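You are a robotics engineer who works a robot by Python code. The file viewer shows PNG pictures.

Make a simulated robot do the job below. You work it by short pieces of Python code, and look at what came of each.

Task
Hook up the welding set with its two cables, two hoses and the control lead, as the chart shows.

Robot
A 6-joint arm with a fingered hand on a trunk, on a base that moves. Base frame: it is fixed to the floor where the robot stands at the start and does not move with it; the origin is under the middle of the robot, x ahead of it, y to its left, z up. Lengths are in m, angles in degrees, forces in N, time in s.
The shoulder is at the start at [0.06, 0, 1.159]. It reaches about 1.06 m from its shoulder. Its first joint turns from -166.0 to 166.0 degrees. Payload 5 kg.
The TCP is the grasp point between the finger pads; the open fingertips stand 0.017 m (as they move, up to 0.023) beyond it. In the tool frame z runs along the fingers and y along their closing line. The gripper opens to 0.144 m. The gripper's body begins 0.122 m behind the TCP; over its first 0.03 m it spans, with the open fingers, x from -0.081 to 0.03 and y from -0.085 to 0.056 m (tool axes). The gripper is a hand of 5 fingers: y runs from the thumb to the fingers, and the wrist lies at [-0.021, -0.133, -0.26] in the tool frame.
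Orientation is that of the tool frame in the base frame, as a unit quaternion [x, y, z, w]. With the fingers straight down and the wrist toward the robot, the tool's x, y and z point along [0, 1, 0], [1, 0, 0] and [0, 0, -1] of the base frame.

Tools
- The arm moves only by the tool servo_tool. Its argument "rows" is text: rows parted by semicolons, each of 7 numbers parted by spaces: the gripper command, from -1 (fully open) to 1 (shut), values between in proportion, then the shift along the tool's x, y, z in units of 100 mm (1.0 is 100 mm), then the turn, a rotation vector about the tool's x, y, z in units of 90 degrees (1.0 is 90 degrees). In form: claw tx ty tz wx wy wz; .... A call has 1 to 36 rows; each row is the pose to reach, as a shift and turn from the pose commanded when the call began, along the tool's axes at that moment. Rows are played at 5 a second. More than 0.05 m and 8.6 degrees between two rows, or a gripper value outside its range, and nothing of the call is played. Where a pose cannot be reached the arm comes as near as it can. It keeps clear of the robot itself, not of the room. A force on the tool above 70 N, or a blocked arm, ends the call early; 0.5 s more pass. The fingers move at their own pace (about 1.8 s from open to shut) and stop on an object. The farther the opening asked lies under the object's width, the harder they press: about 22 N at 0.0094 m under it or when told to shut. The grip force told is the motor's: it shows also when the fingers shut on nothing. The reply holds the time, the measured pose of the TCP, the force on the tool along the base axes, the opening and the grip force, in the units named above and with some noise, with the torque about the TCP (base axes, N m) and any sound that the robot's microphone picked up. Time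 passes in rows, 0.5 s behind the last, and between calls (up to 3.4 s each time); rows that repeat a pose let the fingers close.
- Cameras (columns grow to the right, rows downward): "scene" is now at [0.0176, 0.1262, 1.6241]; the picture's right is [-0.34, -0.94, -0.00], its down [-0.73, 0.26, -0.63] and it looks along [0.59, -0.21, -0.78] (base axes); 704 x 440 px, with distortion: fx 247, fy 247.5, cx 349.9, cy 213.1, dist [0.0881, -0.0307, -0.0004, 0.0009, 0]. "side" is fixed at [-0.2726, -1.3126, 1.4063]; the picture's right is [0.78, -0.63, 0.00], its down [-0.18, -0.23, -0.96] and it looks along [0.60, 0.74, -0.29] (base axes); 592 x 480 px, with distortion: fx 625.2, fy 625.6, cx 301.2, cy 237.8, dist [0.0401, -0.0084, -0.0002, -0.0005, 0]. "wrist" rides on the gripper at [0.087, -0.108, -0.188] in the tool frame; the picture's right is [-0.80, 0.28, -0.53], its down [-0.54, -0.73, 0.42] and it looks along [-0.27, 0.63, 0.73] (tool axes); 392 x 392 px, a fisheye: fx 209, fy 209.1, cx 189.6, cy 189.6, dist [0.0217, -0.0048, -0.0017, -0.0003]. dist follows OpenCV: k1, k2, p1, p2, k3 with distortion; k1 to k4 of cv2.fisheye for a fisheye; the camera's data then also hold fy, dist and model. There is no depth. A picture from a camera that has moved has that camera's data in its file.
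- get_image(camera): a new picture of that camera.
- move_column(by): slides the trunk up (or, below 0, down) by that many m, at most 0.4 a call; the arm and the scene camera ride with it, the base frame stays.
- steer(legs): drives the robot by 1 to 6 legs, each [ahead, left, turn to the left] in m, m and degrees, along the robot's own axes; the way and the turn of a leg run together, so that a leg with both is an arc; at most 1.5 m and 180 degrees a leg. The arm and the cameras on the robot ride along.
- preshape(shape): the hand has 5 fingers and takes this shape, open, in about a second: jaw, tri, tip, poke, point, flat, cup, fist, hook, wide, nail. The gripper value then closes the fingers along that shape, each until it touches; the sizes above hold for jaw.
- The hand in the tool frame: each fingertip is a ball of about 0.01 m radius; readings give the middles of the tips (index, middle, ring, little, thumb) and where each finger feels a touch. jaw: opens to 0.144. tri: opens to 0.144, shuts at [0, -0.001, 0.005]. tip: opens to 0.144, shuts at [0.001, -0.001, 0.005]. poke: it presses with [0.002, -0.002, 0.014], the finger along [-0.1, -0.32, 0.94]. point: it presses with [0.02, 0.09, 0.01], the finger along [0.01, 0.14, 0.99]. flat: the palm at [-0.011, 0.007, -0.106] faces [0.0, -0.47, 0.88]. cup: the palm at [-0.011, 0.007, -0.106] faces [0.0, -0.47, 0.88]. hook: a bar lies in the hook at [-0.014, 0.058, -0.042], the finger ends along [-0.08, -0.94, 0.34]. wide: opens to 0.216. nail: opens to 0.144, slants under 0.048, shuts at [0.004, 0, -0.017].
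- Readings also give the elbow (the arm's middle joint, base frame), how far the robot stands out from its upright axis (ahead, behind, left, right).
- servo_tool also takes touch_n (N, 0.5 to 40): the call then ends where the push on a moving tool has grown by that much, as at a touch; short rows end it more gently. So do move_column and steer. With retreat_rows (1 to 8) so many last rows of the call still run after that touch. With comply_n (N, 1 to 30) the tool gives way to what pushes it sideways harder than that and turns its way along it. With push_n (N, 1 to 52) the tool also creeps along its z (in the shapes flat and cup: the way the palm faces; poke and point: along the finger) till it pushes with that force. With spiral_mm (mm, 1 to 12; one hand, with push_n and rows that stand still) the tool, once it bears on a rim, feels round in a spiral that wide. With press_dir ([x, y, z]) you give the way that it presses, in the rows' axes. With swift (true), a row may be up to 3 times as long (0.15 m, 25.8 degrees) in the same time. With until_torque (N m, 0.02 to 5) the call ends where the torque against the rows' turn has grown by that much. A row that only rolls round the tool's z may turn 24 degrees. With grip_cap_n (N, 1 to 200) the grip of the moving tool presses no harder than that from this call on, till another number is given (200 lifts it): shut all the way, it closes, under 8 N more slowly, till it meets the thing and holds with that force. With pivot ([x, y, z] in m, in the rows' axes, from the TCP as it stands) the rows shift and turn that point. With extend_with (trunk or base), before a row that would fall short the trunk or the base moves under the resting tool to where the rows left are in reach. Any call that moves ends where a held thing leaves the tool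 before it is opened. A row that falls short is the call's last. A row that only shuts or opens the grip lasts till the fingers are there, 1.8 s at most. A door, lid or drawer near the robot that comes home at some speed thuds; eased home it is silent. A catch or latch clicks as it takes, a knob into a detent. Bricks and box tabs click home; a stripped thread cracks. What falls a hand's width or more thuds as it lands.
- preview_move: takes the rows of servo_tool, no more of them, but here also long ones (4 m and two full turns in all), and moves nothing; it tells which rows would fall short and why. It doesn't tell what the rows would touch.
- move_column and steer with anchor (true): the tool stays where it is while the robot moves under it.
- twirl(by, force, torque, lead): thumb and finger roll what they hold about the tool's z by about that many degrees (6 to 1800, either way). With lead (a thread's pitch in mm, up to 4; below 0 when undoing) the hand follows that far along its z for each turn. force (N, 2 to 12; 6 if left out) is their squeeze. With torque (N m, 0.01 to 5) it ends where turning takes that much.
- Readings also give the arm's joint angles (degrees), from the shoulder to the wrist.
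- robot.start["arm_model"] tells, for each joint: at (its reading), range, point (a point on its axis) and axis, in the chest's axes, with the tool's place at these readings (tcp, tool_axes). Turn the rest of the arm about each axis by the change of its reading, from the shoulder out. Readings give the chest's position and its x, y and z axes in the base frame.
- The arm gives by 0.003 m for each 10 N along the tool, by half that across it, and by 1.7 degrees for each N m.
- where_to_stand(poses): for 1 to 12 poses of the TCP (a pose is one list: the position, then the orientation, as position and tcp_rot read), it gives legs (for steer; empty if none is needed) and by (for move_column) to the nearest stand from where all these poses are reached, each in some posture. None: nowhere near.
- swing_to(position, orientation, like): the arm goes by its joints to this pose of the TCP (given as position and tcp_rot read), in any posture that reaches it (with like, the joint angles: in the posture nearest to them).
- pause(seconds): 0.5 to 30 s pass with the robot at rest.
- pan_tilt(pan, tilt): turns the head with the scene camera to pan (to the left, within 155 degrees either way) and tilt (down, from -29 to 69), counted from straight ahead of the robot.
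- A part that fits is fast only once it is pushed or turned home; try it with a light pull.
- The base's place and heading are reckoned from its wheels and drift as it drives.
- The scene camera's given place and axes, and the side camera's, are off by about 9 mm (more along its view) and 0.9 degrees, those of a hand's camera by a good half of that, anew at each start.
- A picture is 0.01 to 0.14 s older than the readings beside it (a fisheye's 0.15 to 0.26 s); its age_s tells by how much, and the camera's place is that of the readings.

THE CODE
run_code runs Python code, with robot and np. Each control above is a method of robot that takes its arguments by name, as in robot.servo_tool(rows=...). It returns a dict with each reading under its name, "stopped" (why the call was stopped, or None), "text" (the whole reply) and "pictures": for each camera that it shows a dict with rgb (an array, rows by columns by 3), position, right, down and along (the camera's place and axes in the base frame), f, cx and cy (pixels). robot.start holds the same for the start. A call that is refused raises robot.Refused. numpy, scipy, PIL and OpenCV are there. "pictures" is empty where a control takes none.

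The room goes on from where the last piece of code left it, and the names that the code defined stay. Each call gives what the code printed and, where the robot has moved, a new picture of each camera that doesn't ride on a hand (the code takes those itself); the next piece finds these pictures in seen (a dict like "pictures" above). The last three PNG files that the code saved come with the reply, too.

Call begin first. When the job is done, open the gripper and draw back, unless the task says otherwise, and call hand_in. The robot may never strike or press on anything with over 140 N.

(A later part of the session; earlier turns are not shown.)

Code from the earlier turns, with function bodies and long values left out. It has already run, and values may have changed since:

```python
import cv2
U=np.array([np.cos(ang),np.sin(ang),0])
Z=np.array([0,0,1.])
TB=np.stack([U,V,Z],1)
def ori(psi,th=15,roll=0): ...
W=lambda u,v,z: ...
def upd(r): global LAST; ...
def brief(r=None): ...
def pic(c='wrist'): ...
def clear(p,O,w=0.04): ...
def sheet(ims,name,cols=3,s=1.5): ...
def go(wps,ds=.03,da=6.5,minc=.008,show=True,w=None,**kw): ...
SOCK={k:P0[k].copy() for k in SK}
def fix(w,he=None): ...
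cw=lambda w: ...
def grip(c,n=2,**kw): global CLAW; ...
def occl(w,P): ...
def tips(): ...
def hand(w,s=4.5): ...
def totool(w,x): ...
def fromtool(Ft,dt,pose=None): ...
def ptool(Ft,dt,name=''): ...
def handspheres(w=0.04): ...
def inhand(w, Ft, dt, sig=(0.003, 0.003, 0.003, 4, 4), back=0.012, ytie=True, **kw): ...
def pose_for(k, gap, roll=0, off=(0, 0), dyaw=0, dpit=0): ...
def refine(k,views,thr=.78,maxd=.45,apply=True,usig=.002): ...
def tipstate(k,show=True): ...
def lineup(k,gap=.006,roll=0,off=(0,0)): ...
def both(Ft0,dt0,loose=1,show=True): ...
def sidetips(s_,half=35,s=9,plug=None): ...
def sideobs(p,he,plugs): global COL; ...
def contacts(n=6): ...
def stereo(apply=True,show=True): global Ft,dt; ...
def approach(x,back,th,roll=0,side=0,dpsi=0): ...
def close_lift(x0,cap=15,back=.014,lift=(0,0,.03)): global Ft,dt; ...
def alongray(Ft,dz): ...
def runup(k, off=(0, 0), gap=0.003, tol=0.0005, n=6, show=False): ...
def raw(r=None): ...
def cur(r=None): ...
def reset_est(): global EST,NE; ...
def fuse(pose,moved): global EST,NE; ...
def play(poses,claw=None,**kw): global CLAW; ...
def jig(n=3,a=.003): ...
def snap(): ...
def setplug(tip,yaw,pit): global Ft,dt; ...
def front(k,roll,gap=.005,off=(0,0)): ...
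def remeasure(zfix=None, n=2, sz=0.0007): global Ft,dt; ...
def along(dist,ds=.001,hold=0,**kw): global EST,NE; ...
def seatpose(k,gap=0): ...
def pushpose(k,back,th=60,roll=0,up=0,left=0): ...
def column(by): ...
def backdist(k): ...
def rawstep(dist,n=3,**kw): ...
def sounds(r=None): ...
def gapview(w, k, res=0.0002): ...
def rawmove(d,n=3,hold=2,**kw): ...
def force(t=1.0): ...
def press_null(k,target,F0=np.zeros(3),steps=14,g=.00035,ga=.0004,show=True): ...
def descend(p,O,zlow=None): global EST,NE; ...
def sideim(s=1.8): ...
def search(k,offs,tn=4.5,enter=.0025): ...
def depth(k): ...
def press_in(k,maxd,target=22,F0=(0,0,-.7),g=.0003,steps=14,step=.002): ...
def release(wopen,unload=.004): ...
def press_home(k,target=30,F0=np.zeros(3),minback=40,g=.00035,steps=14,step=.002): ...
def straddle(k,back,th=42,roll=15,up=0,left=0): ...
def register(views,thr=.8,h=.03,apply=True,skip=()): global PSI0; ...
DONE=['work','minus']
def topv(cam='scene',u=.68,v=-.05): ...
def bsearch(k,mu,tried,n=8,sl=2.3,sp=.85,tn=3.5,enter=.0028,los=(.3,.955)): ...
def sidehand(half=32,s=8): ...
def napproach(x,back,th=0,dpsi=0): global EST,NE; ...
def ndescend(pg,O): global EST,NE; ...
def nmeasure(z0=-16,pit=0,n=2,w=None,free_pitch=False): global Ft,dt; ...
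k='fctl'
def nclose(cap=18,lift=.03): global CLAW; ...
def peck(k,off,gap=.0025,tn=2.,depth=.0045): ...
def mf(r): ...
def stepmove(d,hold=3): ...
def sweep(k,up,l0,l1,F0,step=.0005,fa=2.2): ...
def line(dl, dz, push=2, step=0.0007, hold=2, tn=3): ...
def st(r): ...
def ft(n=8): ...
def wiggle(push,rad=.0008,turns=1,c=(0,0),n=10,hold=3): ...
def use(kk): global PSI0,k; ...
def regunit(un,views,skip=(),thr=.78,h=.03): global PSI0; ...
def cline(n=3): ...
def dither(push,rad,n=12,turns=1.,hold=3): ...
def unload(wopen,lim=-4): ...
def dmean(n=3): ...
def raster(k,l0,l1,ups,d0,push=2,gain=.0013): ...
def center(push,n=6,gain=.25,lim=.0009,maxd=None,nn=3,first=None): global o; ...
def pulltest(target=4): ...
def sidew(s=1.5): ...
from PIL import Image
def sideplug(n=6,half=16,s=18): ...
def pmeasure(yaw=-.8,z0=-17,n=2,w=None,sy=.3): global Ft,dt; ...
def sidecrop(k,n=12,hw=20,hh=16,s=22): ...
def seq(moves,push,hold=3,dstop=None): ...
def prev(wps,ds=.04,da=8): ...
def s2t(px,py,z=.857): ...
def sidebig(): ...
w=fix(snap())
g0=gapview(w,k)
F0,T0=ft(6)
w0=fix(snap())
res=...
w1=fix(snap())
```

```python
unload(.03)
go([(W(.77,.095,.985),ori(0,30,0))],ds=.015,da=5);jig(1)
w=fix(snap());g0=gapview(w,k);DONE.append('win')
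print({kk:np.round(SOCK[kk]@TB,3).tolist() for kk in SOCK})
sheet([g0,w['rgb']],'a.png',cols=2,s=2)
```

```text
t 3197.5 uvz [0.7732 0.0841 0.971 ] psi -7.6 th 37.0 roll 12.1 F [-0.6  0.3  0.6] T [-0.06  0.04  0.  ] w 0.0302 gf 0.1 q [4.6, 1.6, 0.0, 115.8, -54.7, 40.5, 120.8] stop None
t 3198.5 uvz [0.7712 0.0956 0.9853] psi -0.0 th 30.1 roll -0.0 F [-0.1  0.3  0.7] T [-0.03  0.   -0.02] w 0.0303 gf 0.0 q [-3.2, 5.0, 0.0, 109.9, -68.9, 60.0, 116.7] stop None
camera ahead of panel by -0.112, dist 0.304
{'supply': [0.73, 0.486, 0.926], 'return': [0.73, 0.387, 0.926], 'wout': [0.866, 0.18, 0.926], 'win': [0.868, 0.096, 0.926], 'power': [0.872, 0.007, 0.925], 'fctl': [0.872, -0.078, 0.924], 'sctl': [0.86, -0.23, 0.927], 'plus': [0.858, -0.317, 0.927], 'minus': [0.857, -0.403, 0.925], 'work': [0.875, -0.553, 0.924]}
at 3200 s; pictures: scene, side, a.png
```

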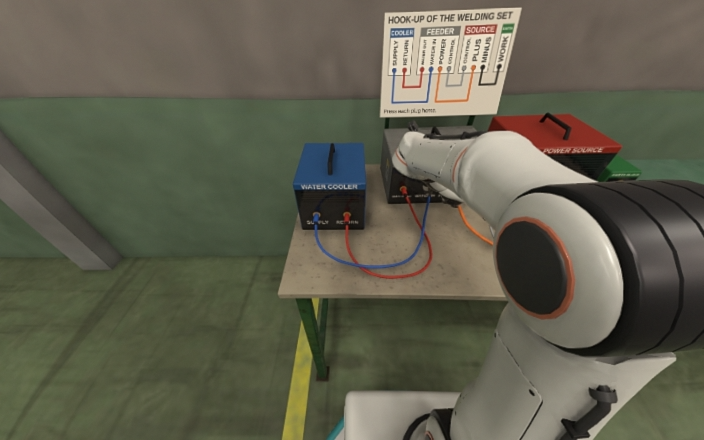

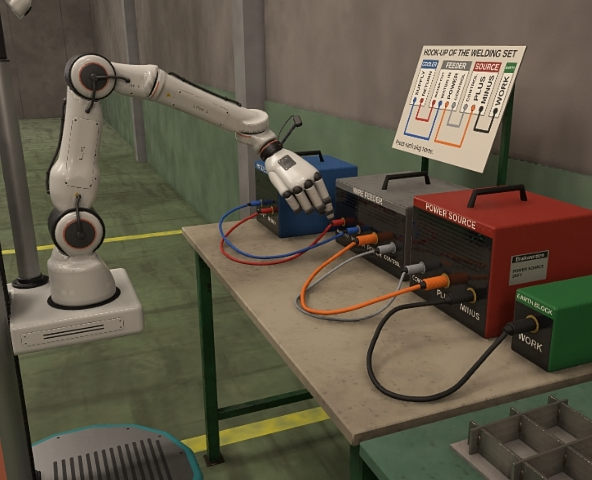

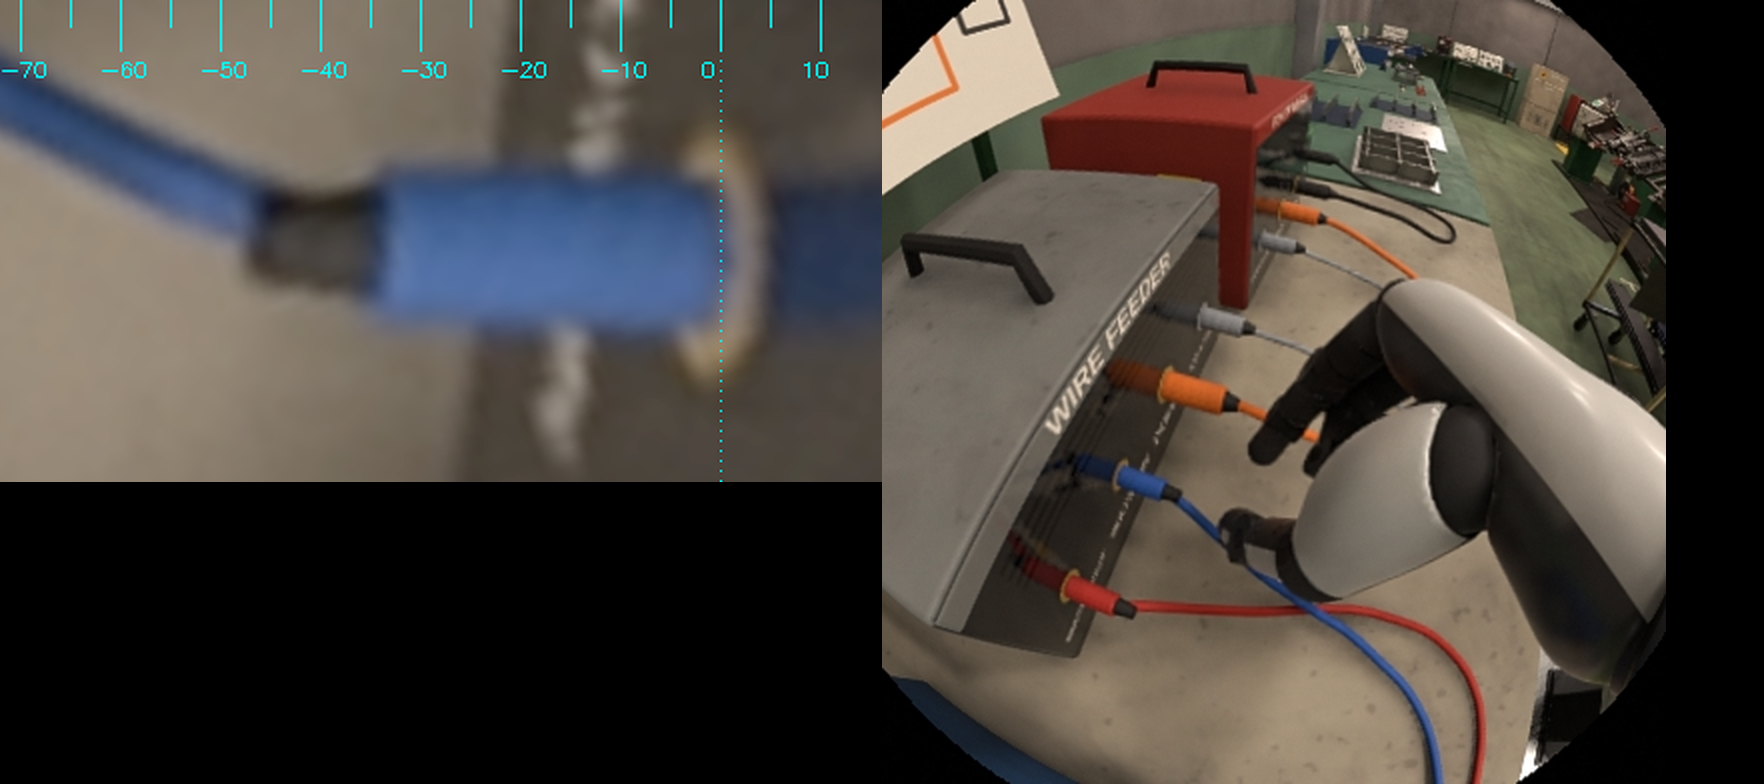

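```python
G={}
def look(v,ks,u=.75,z=1.02):
    go([(W(u,v,z),ori(0,30,0))],ds=.03,da=6,show=False,minc=.03);jig(1)
    w=fix(snap())
    for kk in ks:
        use(kk);im=gapview(w,kk).copy();cv2.putText(im,kk,(5,230),cv2.FONT_HERSHEY_SIMPLEX,.7,(255,255,0),2);G[kk]=im
look(.10,['wout','win'])
look(-.06,['power','fctl'])
look(-.30,['sctl','plus'])
look(-.48,['minus','work'])
go([(W(.66,-.30,1.05),ori(0,30,0)),(W(.64,.1,1.05),ori(0,30,0)),(W(.62,.35,1.04),ori(0,30,0))],ds=.03,da=6,show=False,minc=.03)
look(.41,['return','supply'],u=.62)
sheet([G[kk] for kk in ['supply','return','wout','win','power','fctl','sctl','plus','minus','work']],'a.png',cols=4,s=1.1)
```

```text
camera ahead of panel by -0.132, dist 0.328
camera ahead of panel by -0.132, dist 0.343
camera ahead of panel by -0.137, dist 0.332
camera ahead of panel by -0.135, dist 0.352
camera ahead of panel by -0.126, dist 0.326
camera ahead of panel by -0.126, dist 0.343
camera ahead of panel by -0.123, dist 0.327
camera ahead of panel by -0.142, dist 0.374
camera ahead of panel by -0.127, dist 0.346
camera ahead of panel by -0.126, dist 0.327
at 3222 s; pictures: scene, side, a.png
```

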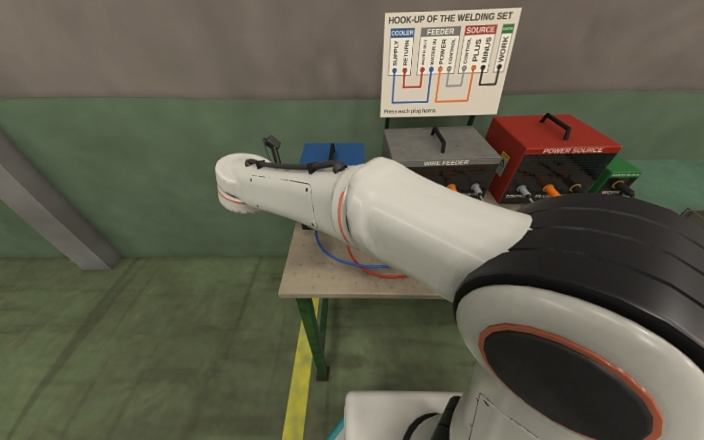

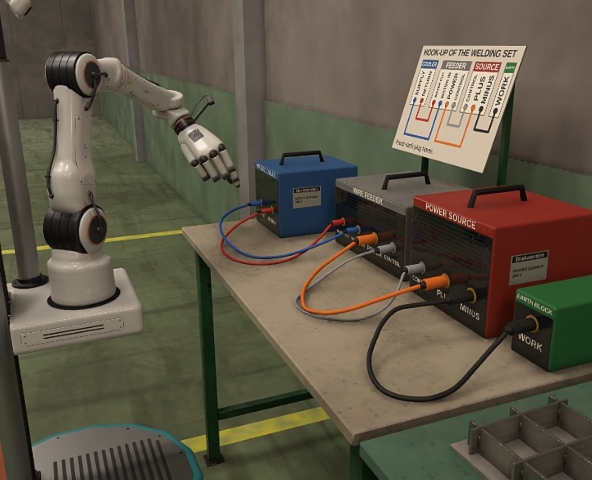

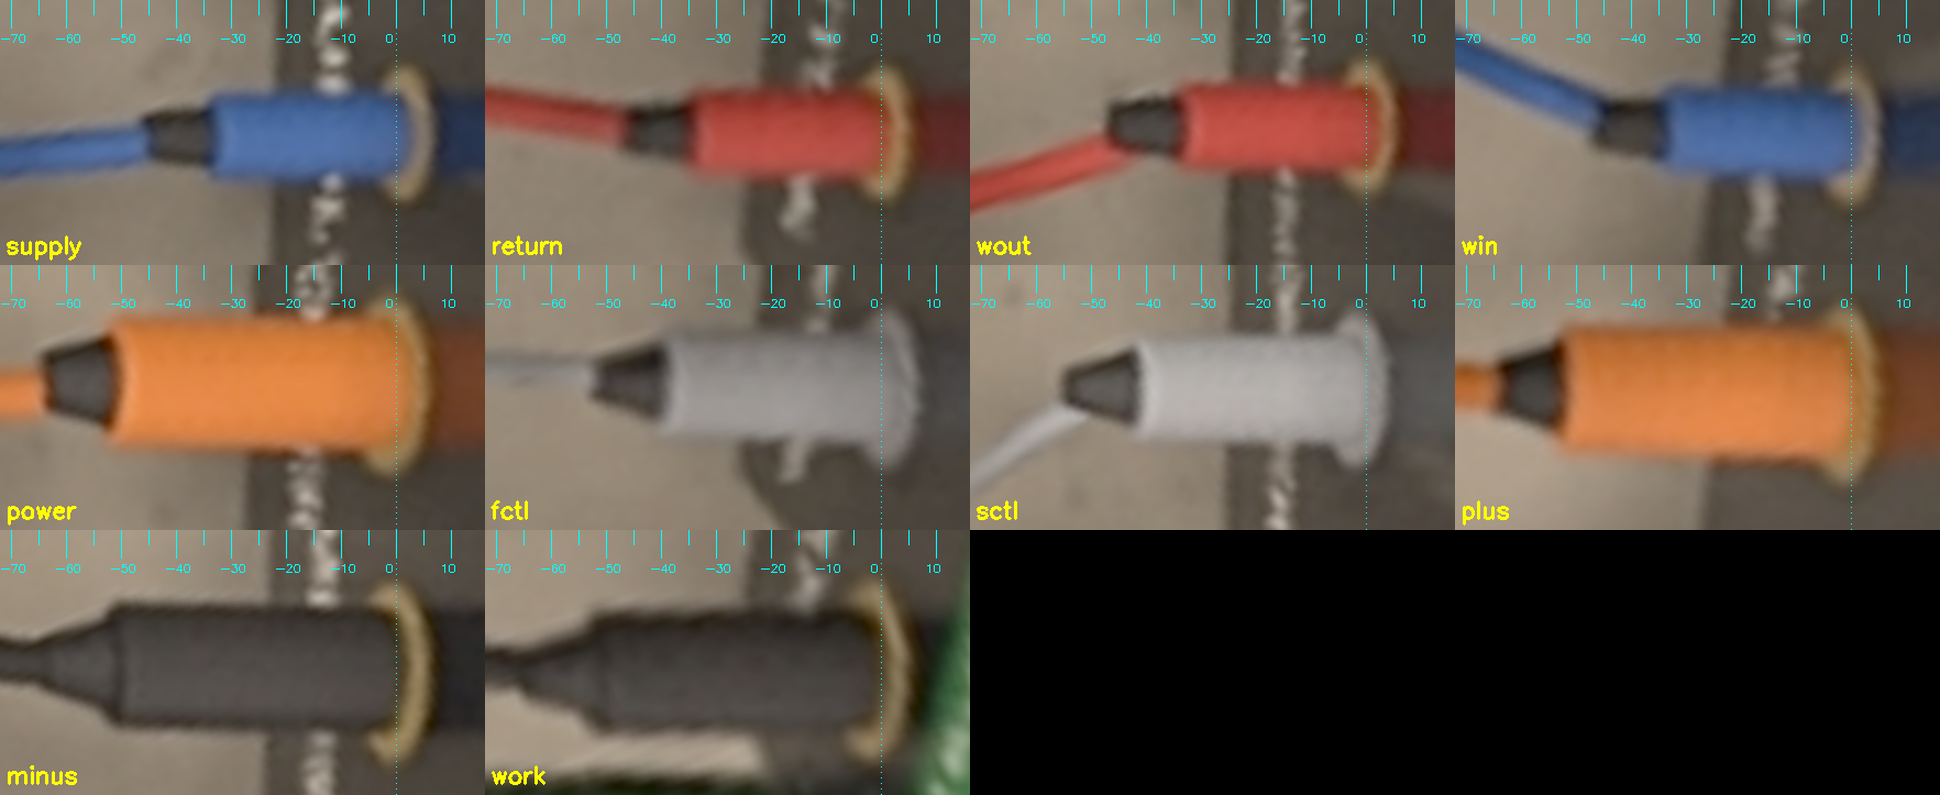

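```python
wp=[(W(.52,.58,1.10),ori(10,25)),(W(.40,.72,1.12),ori(35,20))]
prev(wp)
go(wp,ds=.03,da=6,minc=.03)
upd(robot.preshape(shape='jaw'));grip(-1,4,grip_cap_n=200);upd(robot.pause(seconds=3));brief()
S=[pic('scene') for i in range(5)];a=np.mean([q['rgb'] for q in S],0).astype(np.uint8)
Image.fromarray(a[0:310,270:704]).resize((434*4,310*4),Image.LANCZOS).save('f.png')
s=pic('side');s0=robot.start['pictures']['side']
sheet([s0['rgb'][30:480,160:592],s['rgb'][30:480,160:592]],'c.png',cols=2,s=2)
```

```text
11 every row is in reach
fingertips at the last pose, as now bent (base frame): [[0.593, 0.556, 1.116], [0.549, 0.572, 1.179], [0.523, 0.568, 1.181], [0.504, 0.564, 1.185], [0.576, 0.603, 1.117]]
t 3225.3 uvz [0.3986 0.7212 1.1188] psi 35.3 th 20.2 roll 0.1 F [-0.1  0.1  0.3] T [0.01 0.01 0.01] w 0.0303 gf 0.1 q [-83.1, 19.4, 0.0, 69.5, -88.9, 134.1, 88.8] stop None
t 3230.3 uvz [0.3993 0.72   1.1198] psi 35.4 th 20.2 roll -0.0 F [ 0.  -0.1  0. ] T [0. 0. 0.] w 0.1413 gf 0.0 q [-83.1, 19.4, 0.0, 69.3, -89.2, 134.3, 88.4] stop None
at 3230 s; pictures: scene, side, f.png, c.png
```

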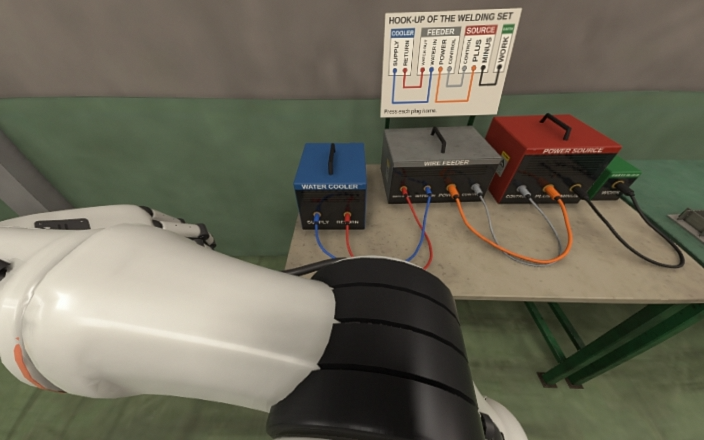

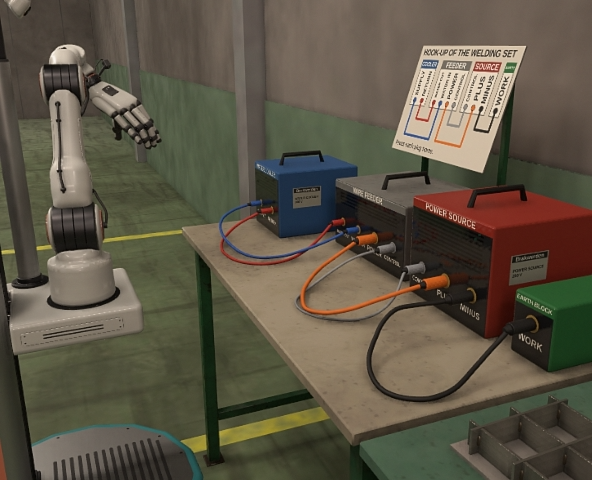

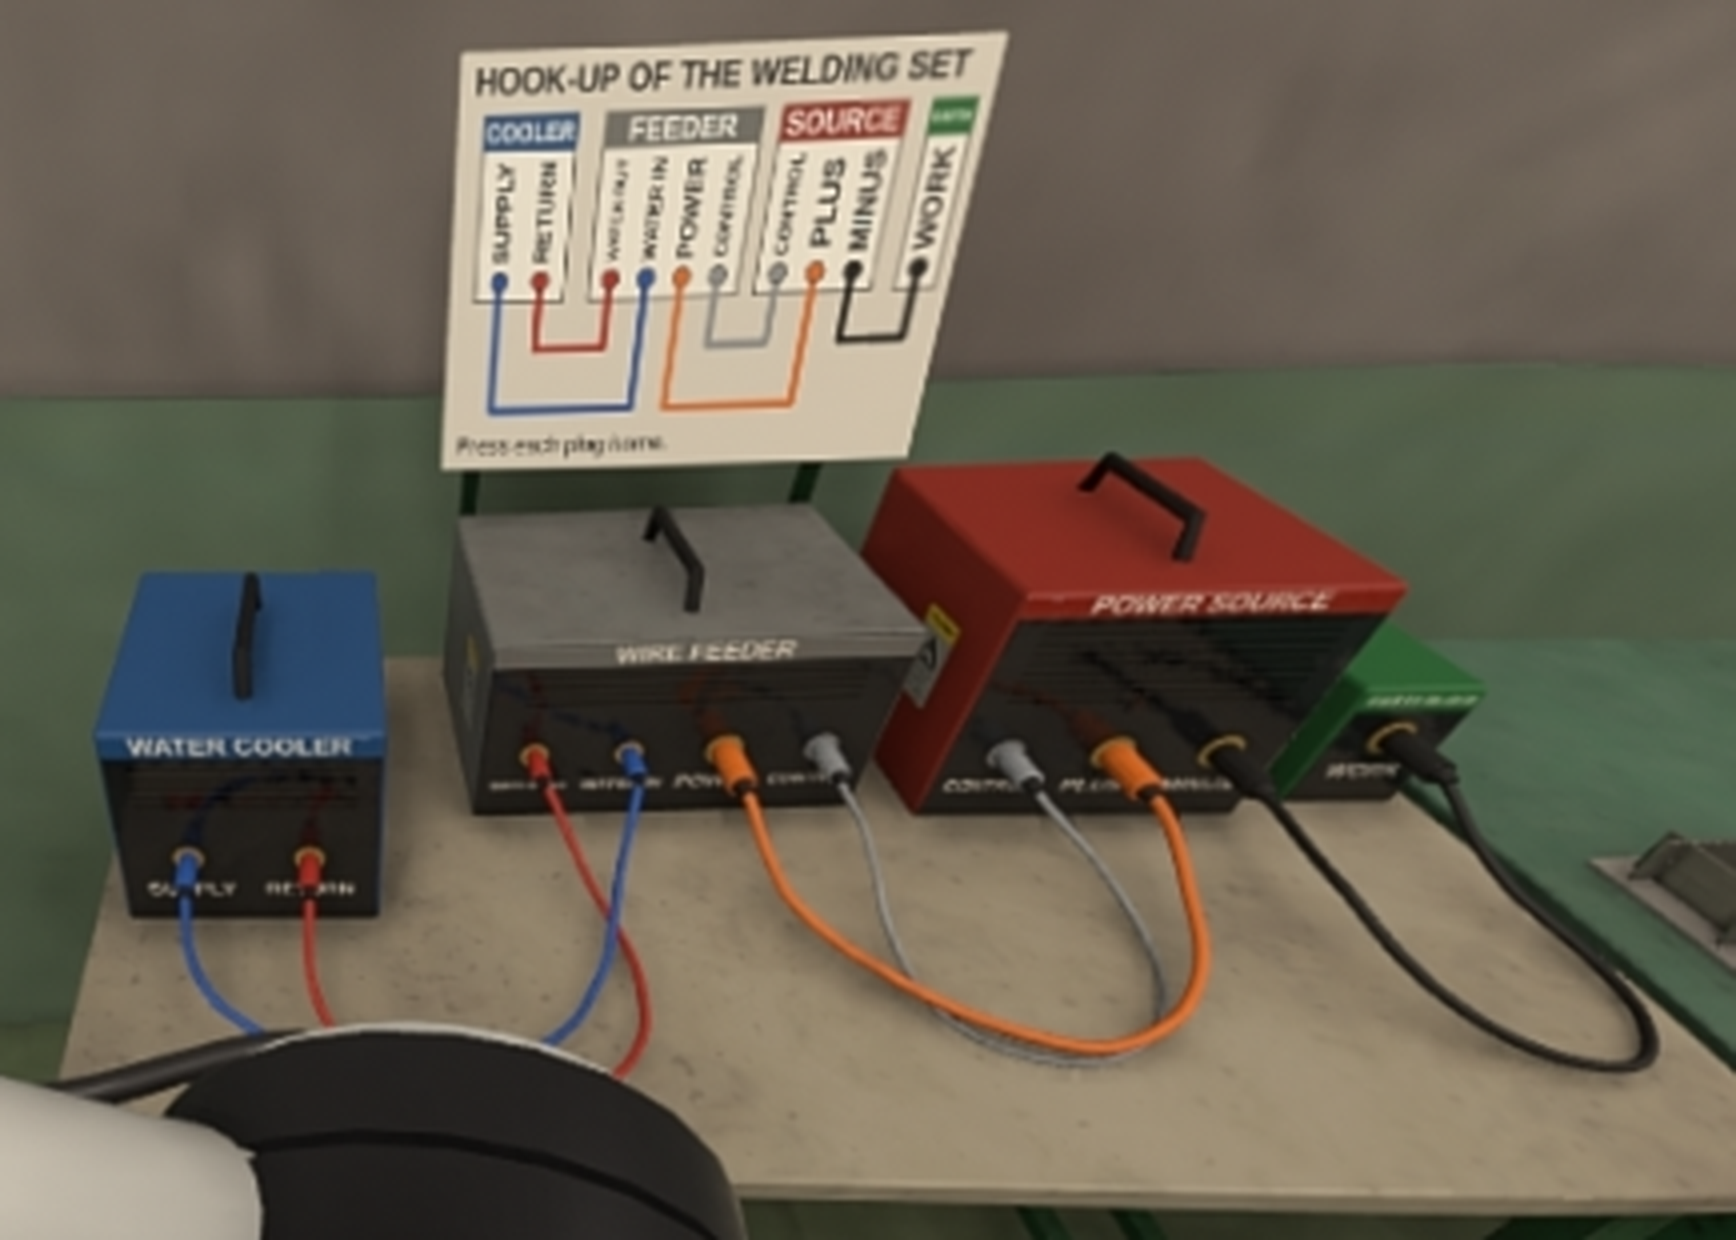

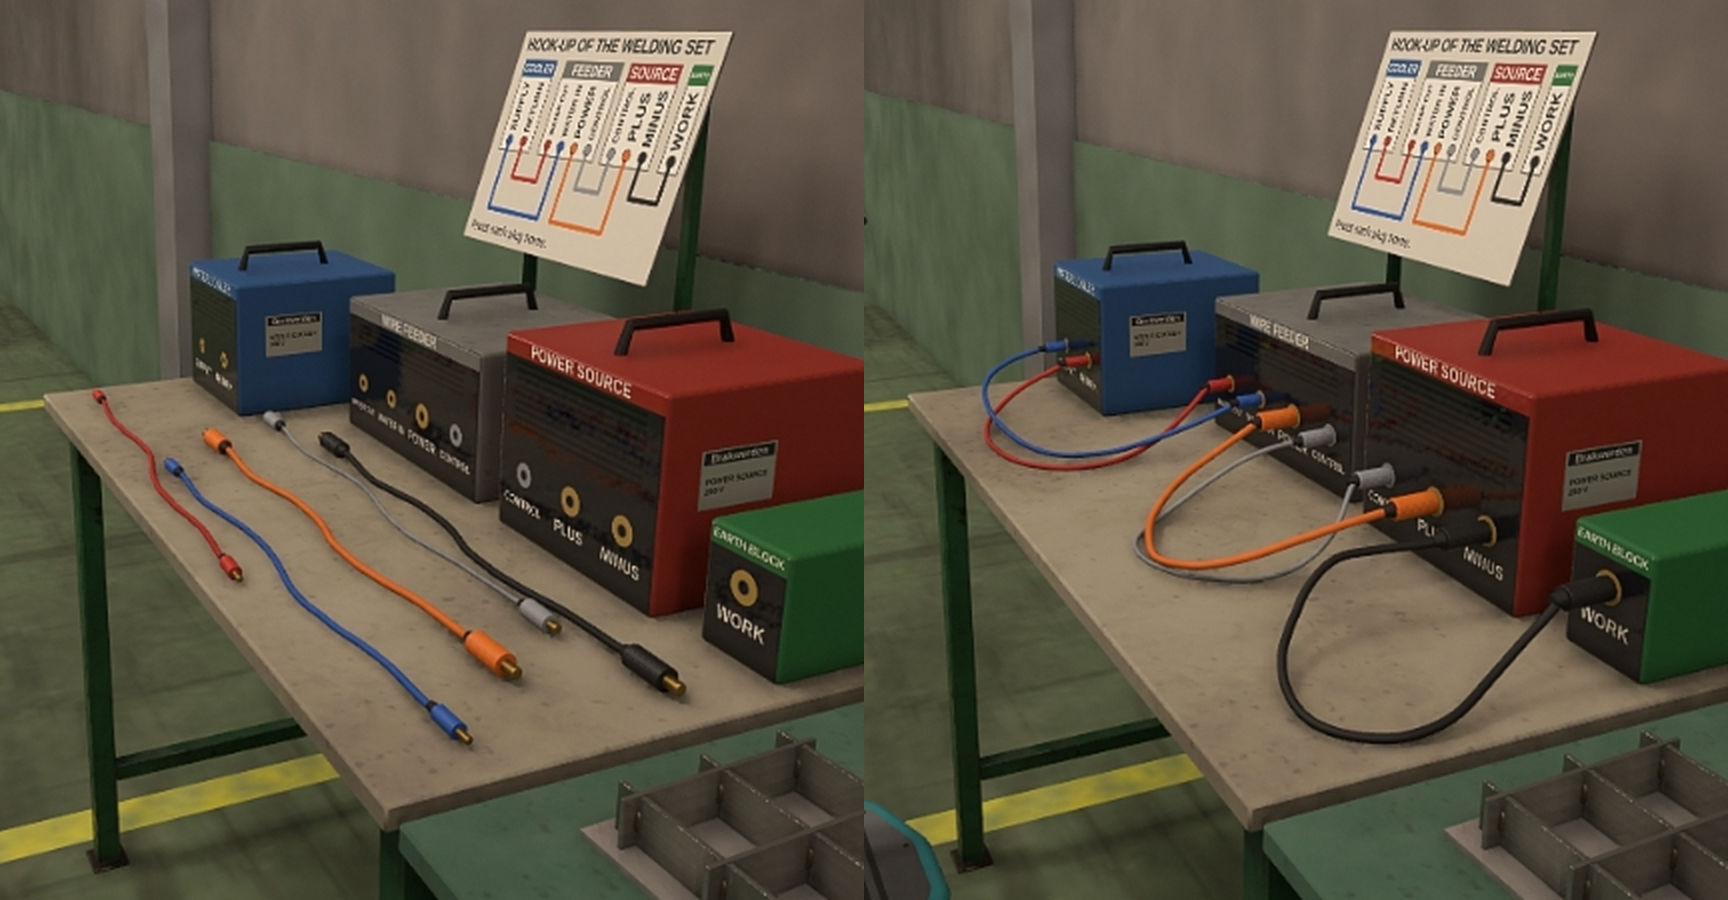

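Request:
hand_in()

```text
Handed in.
```

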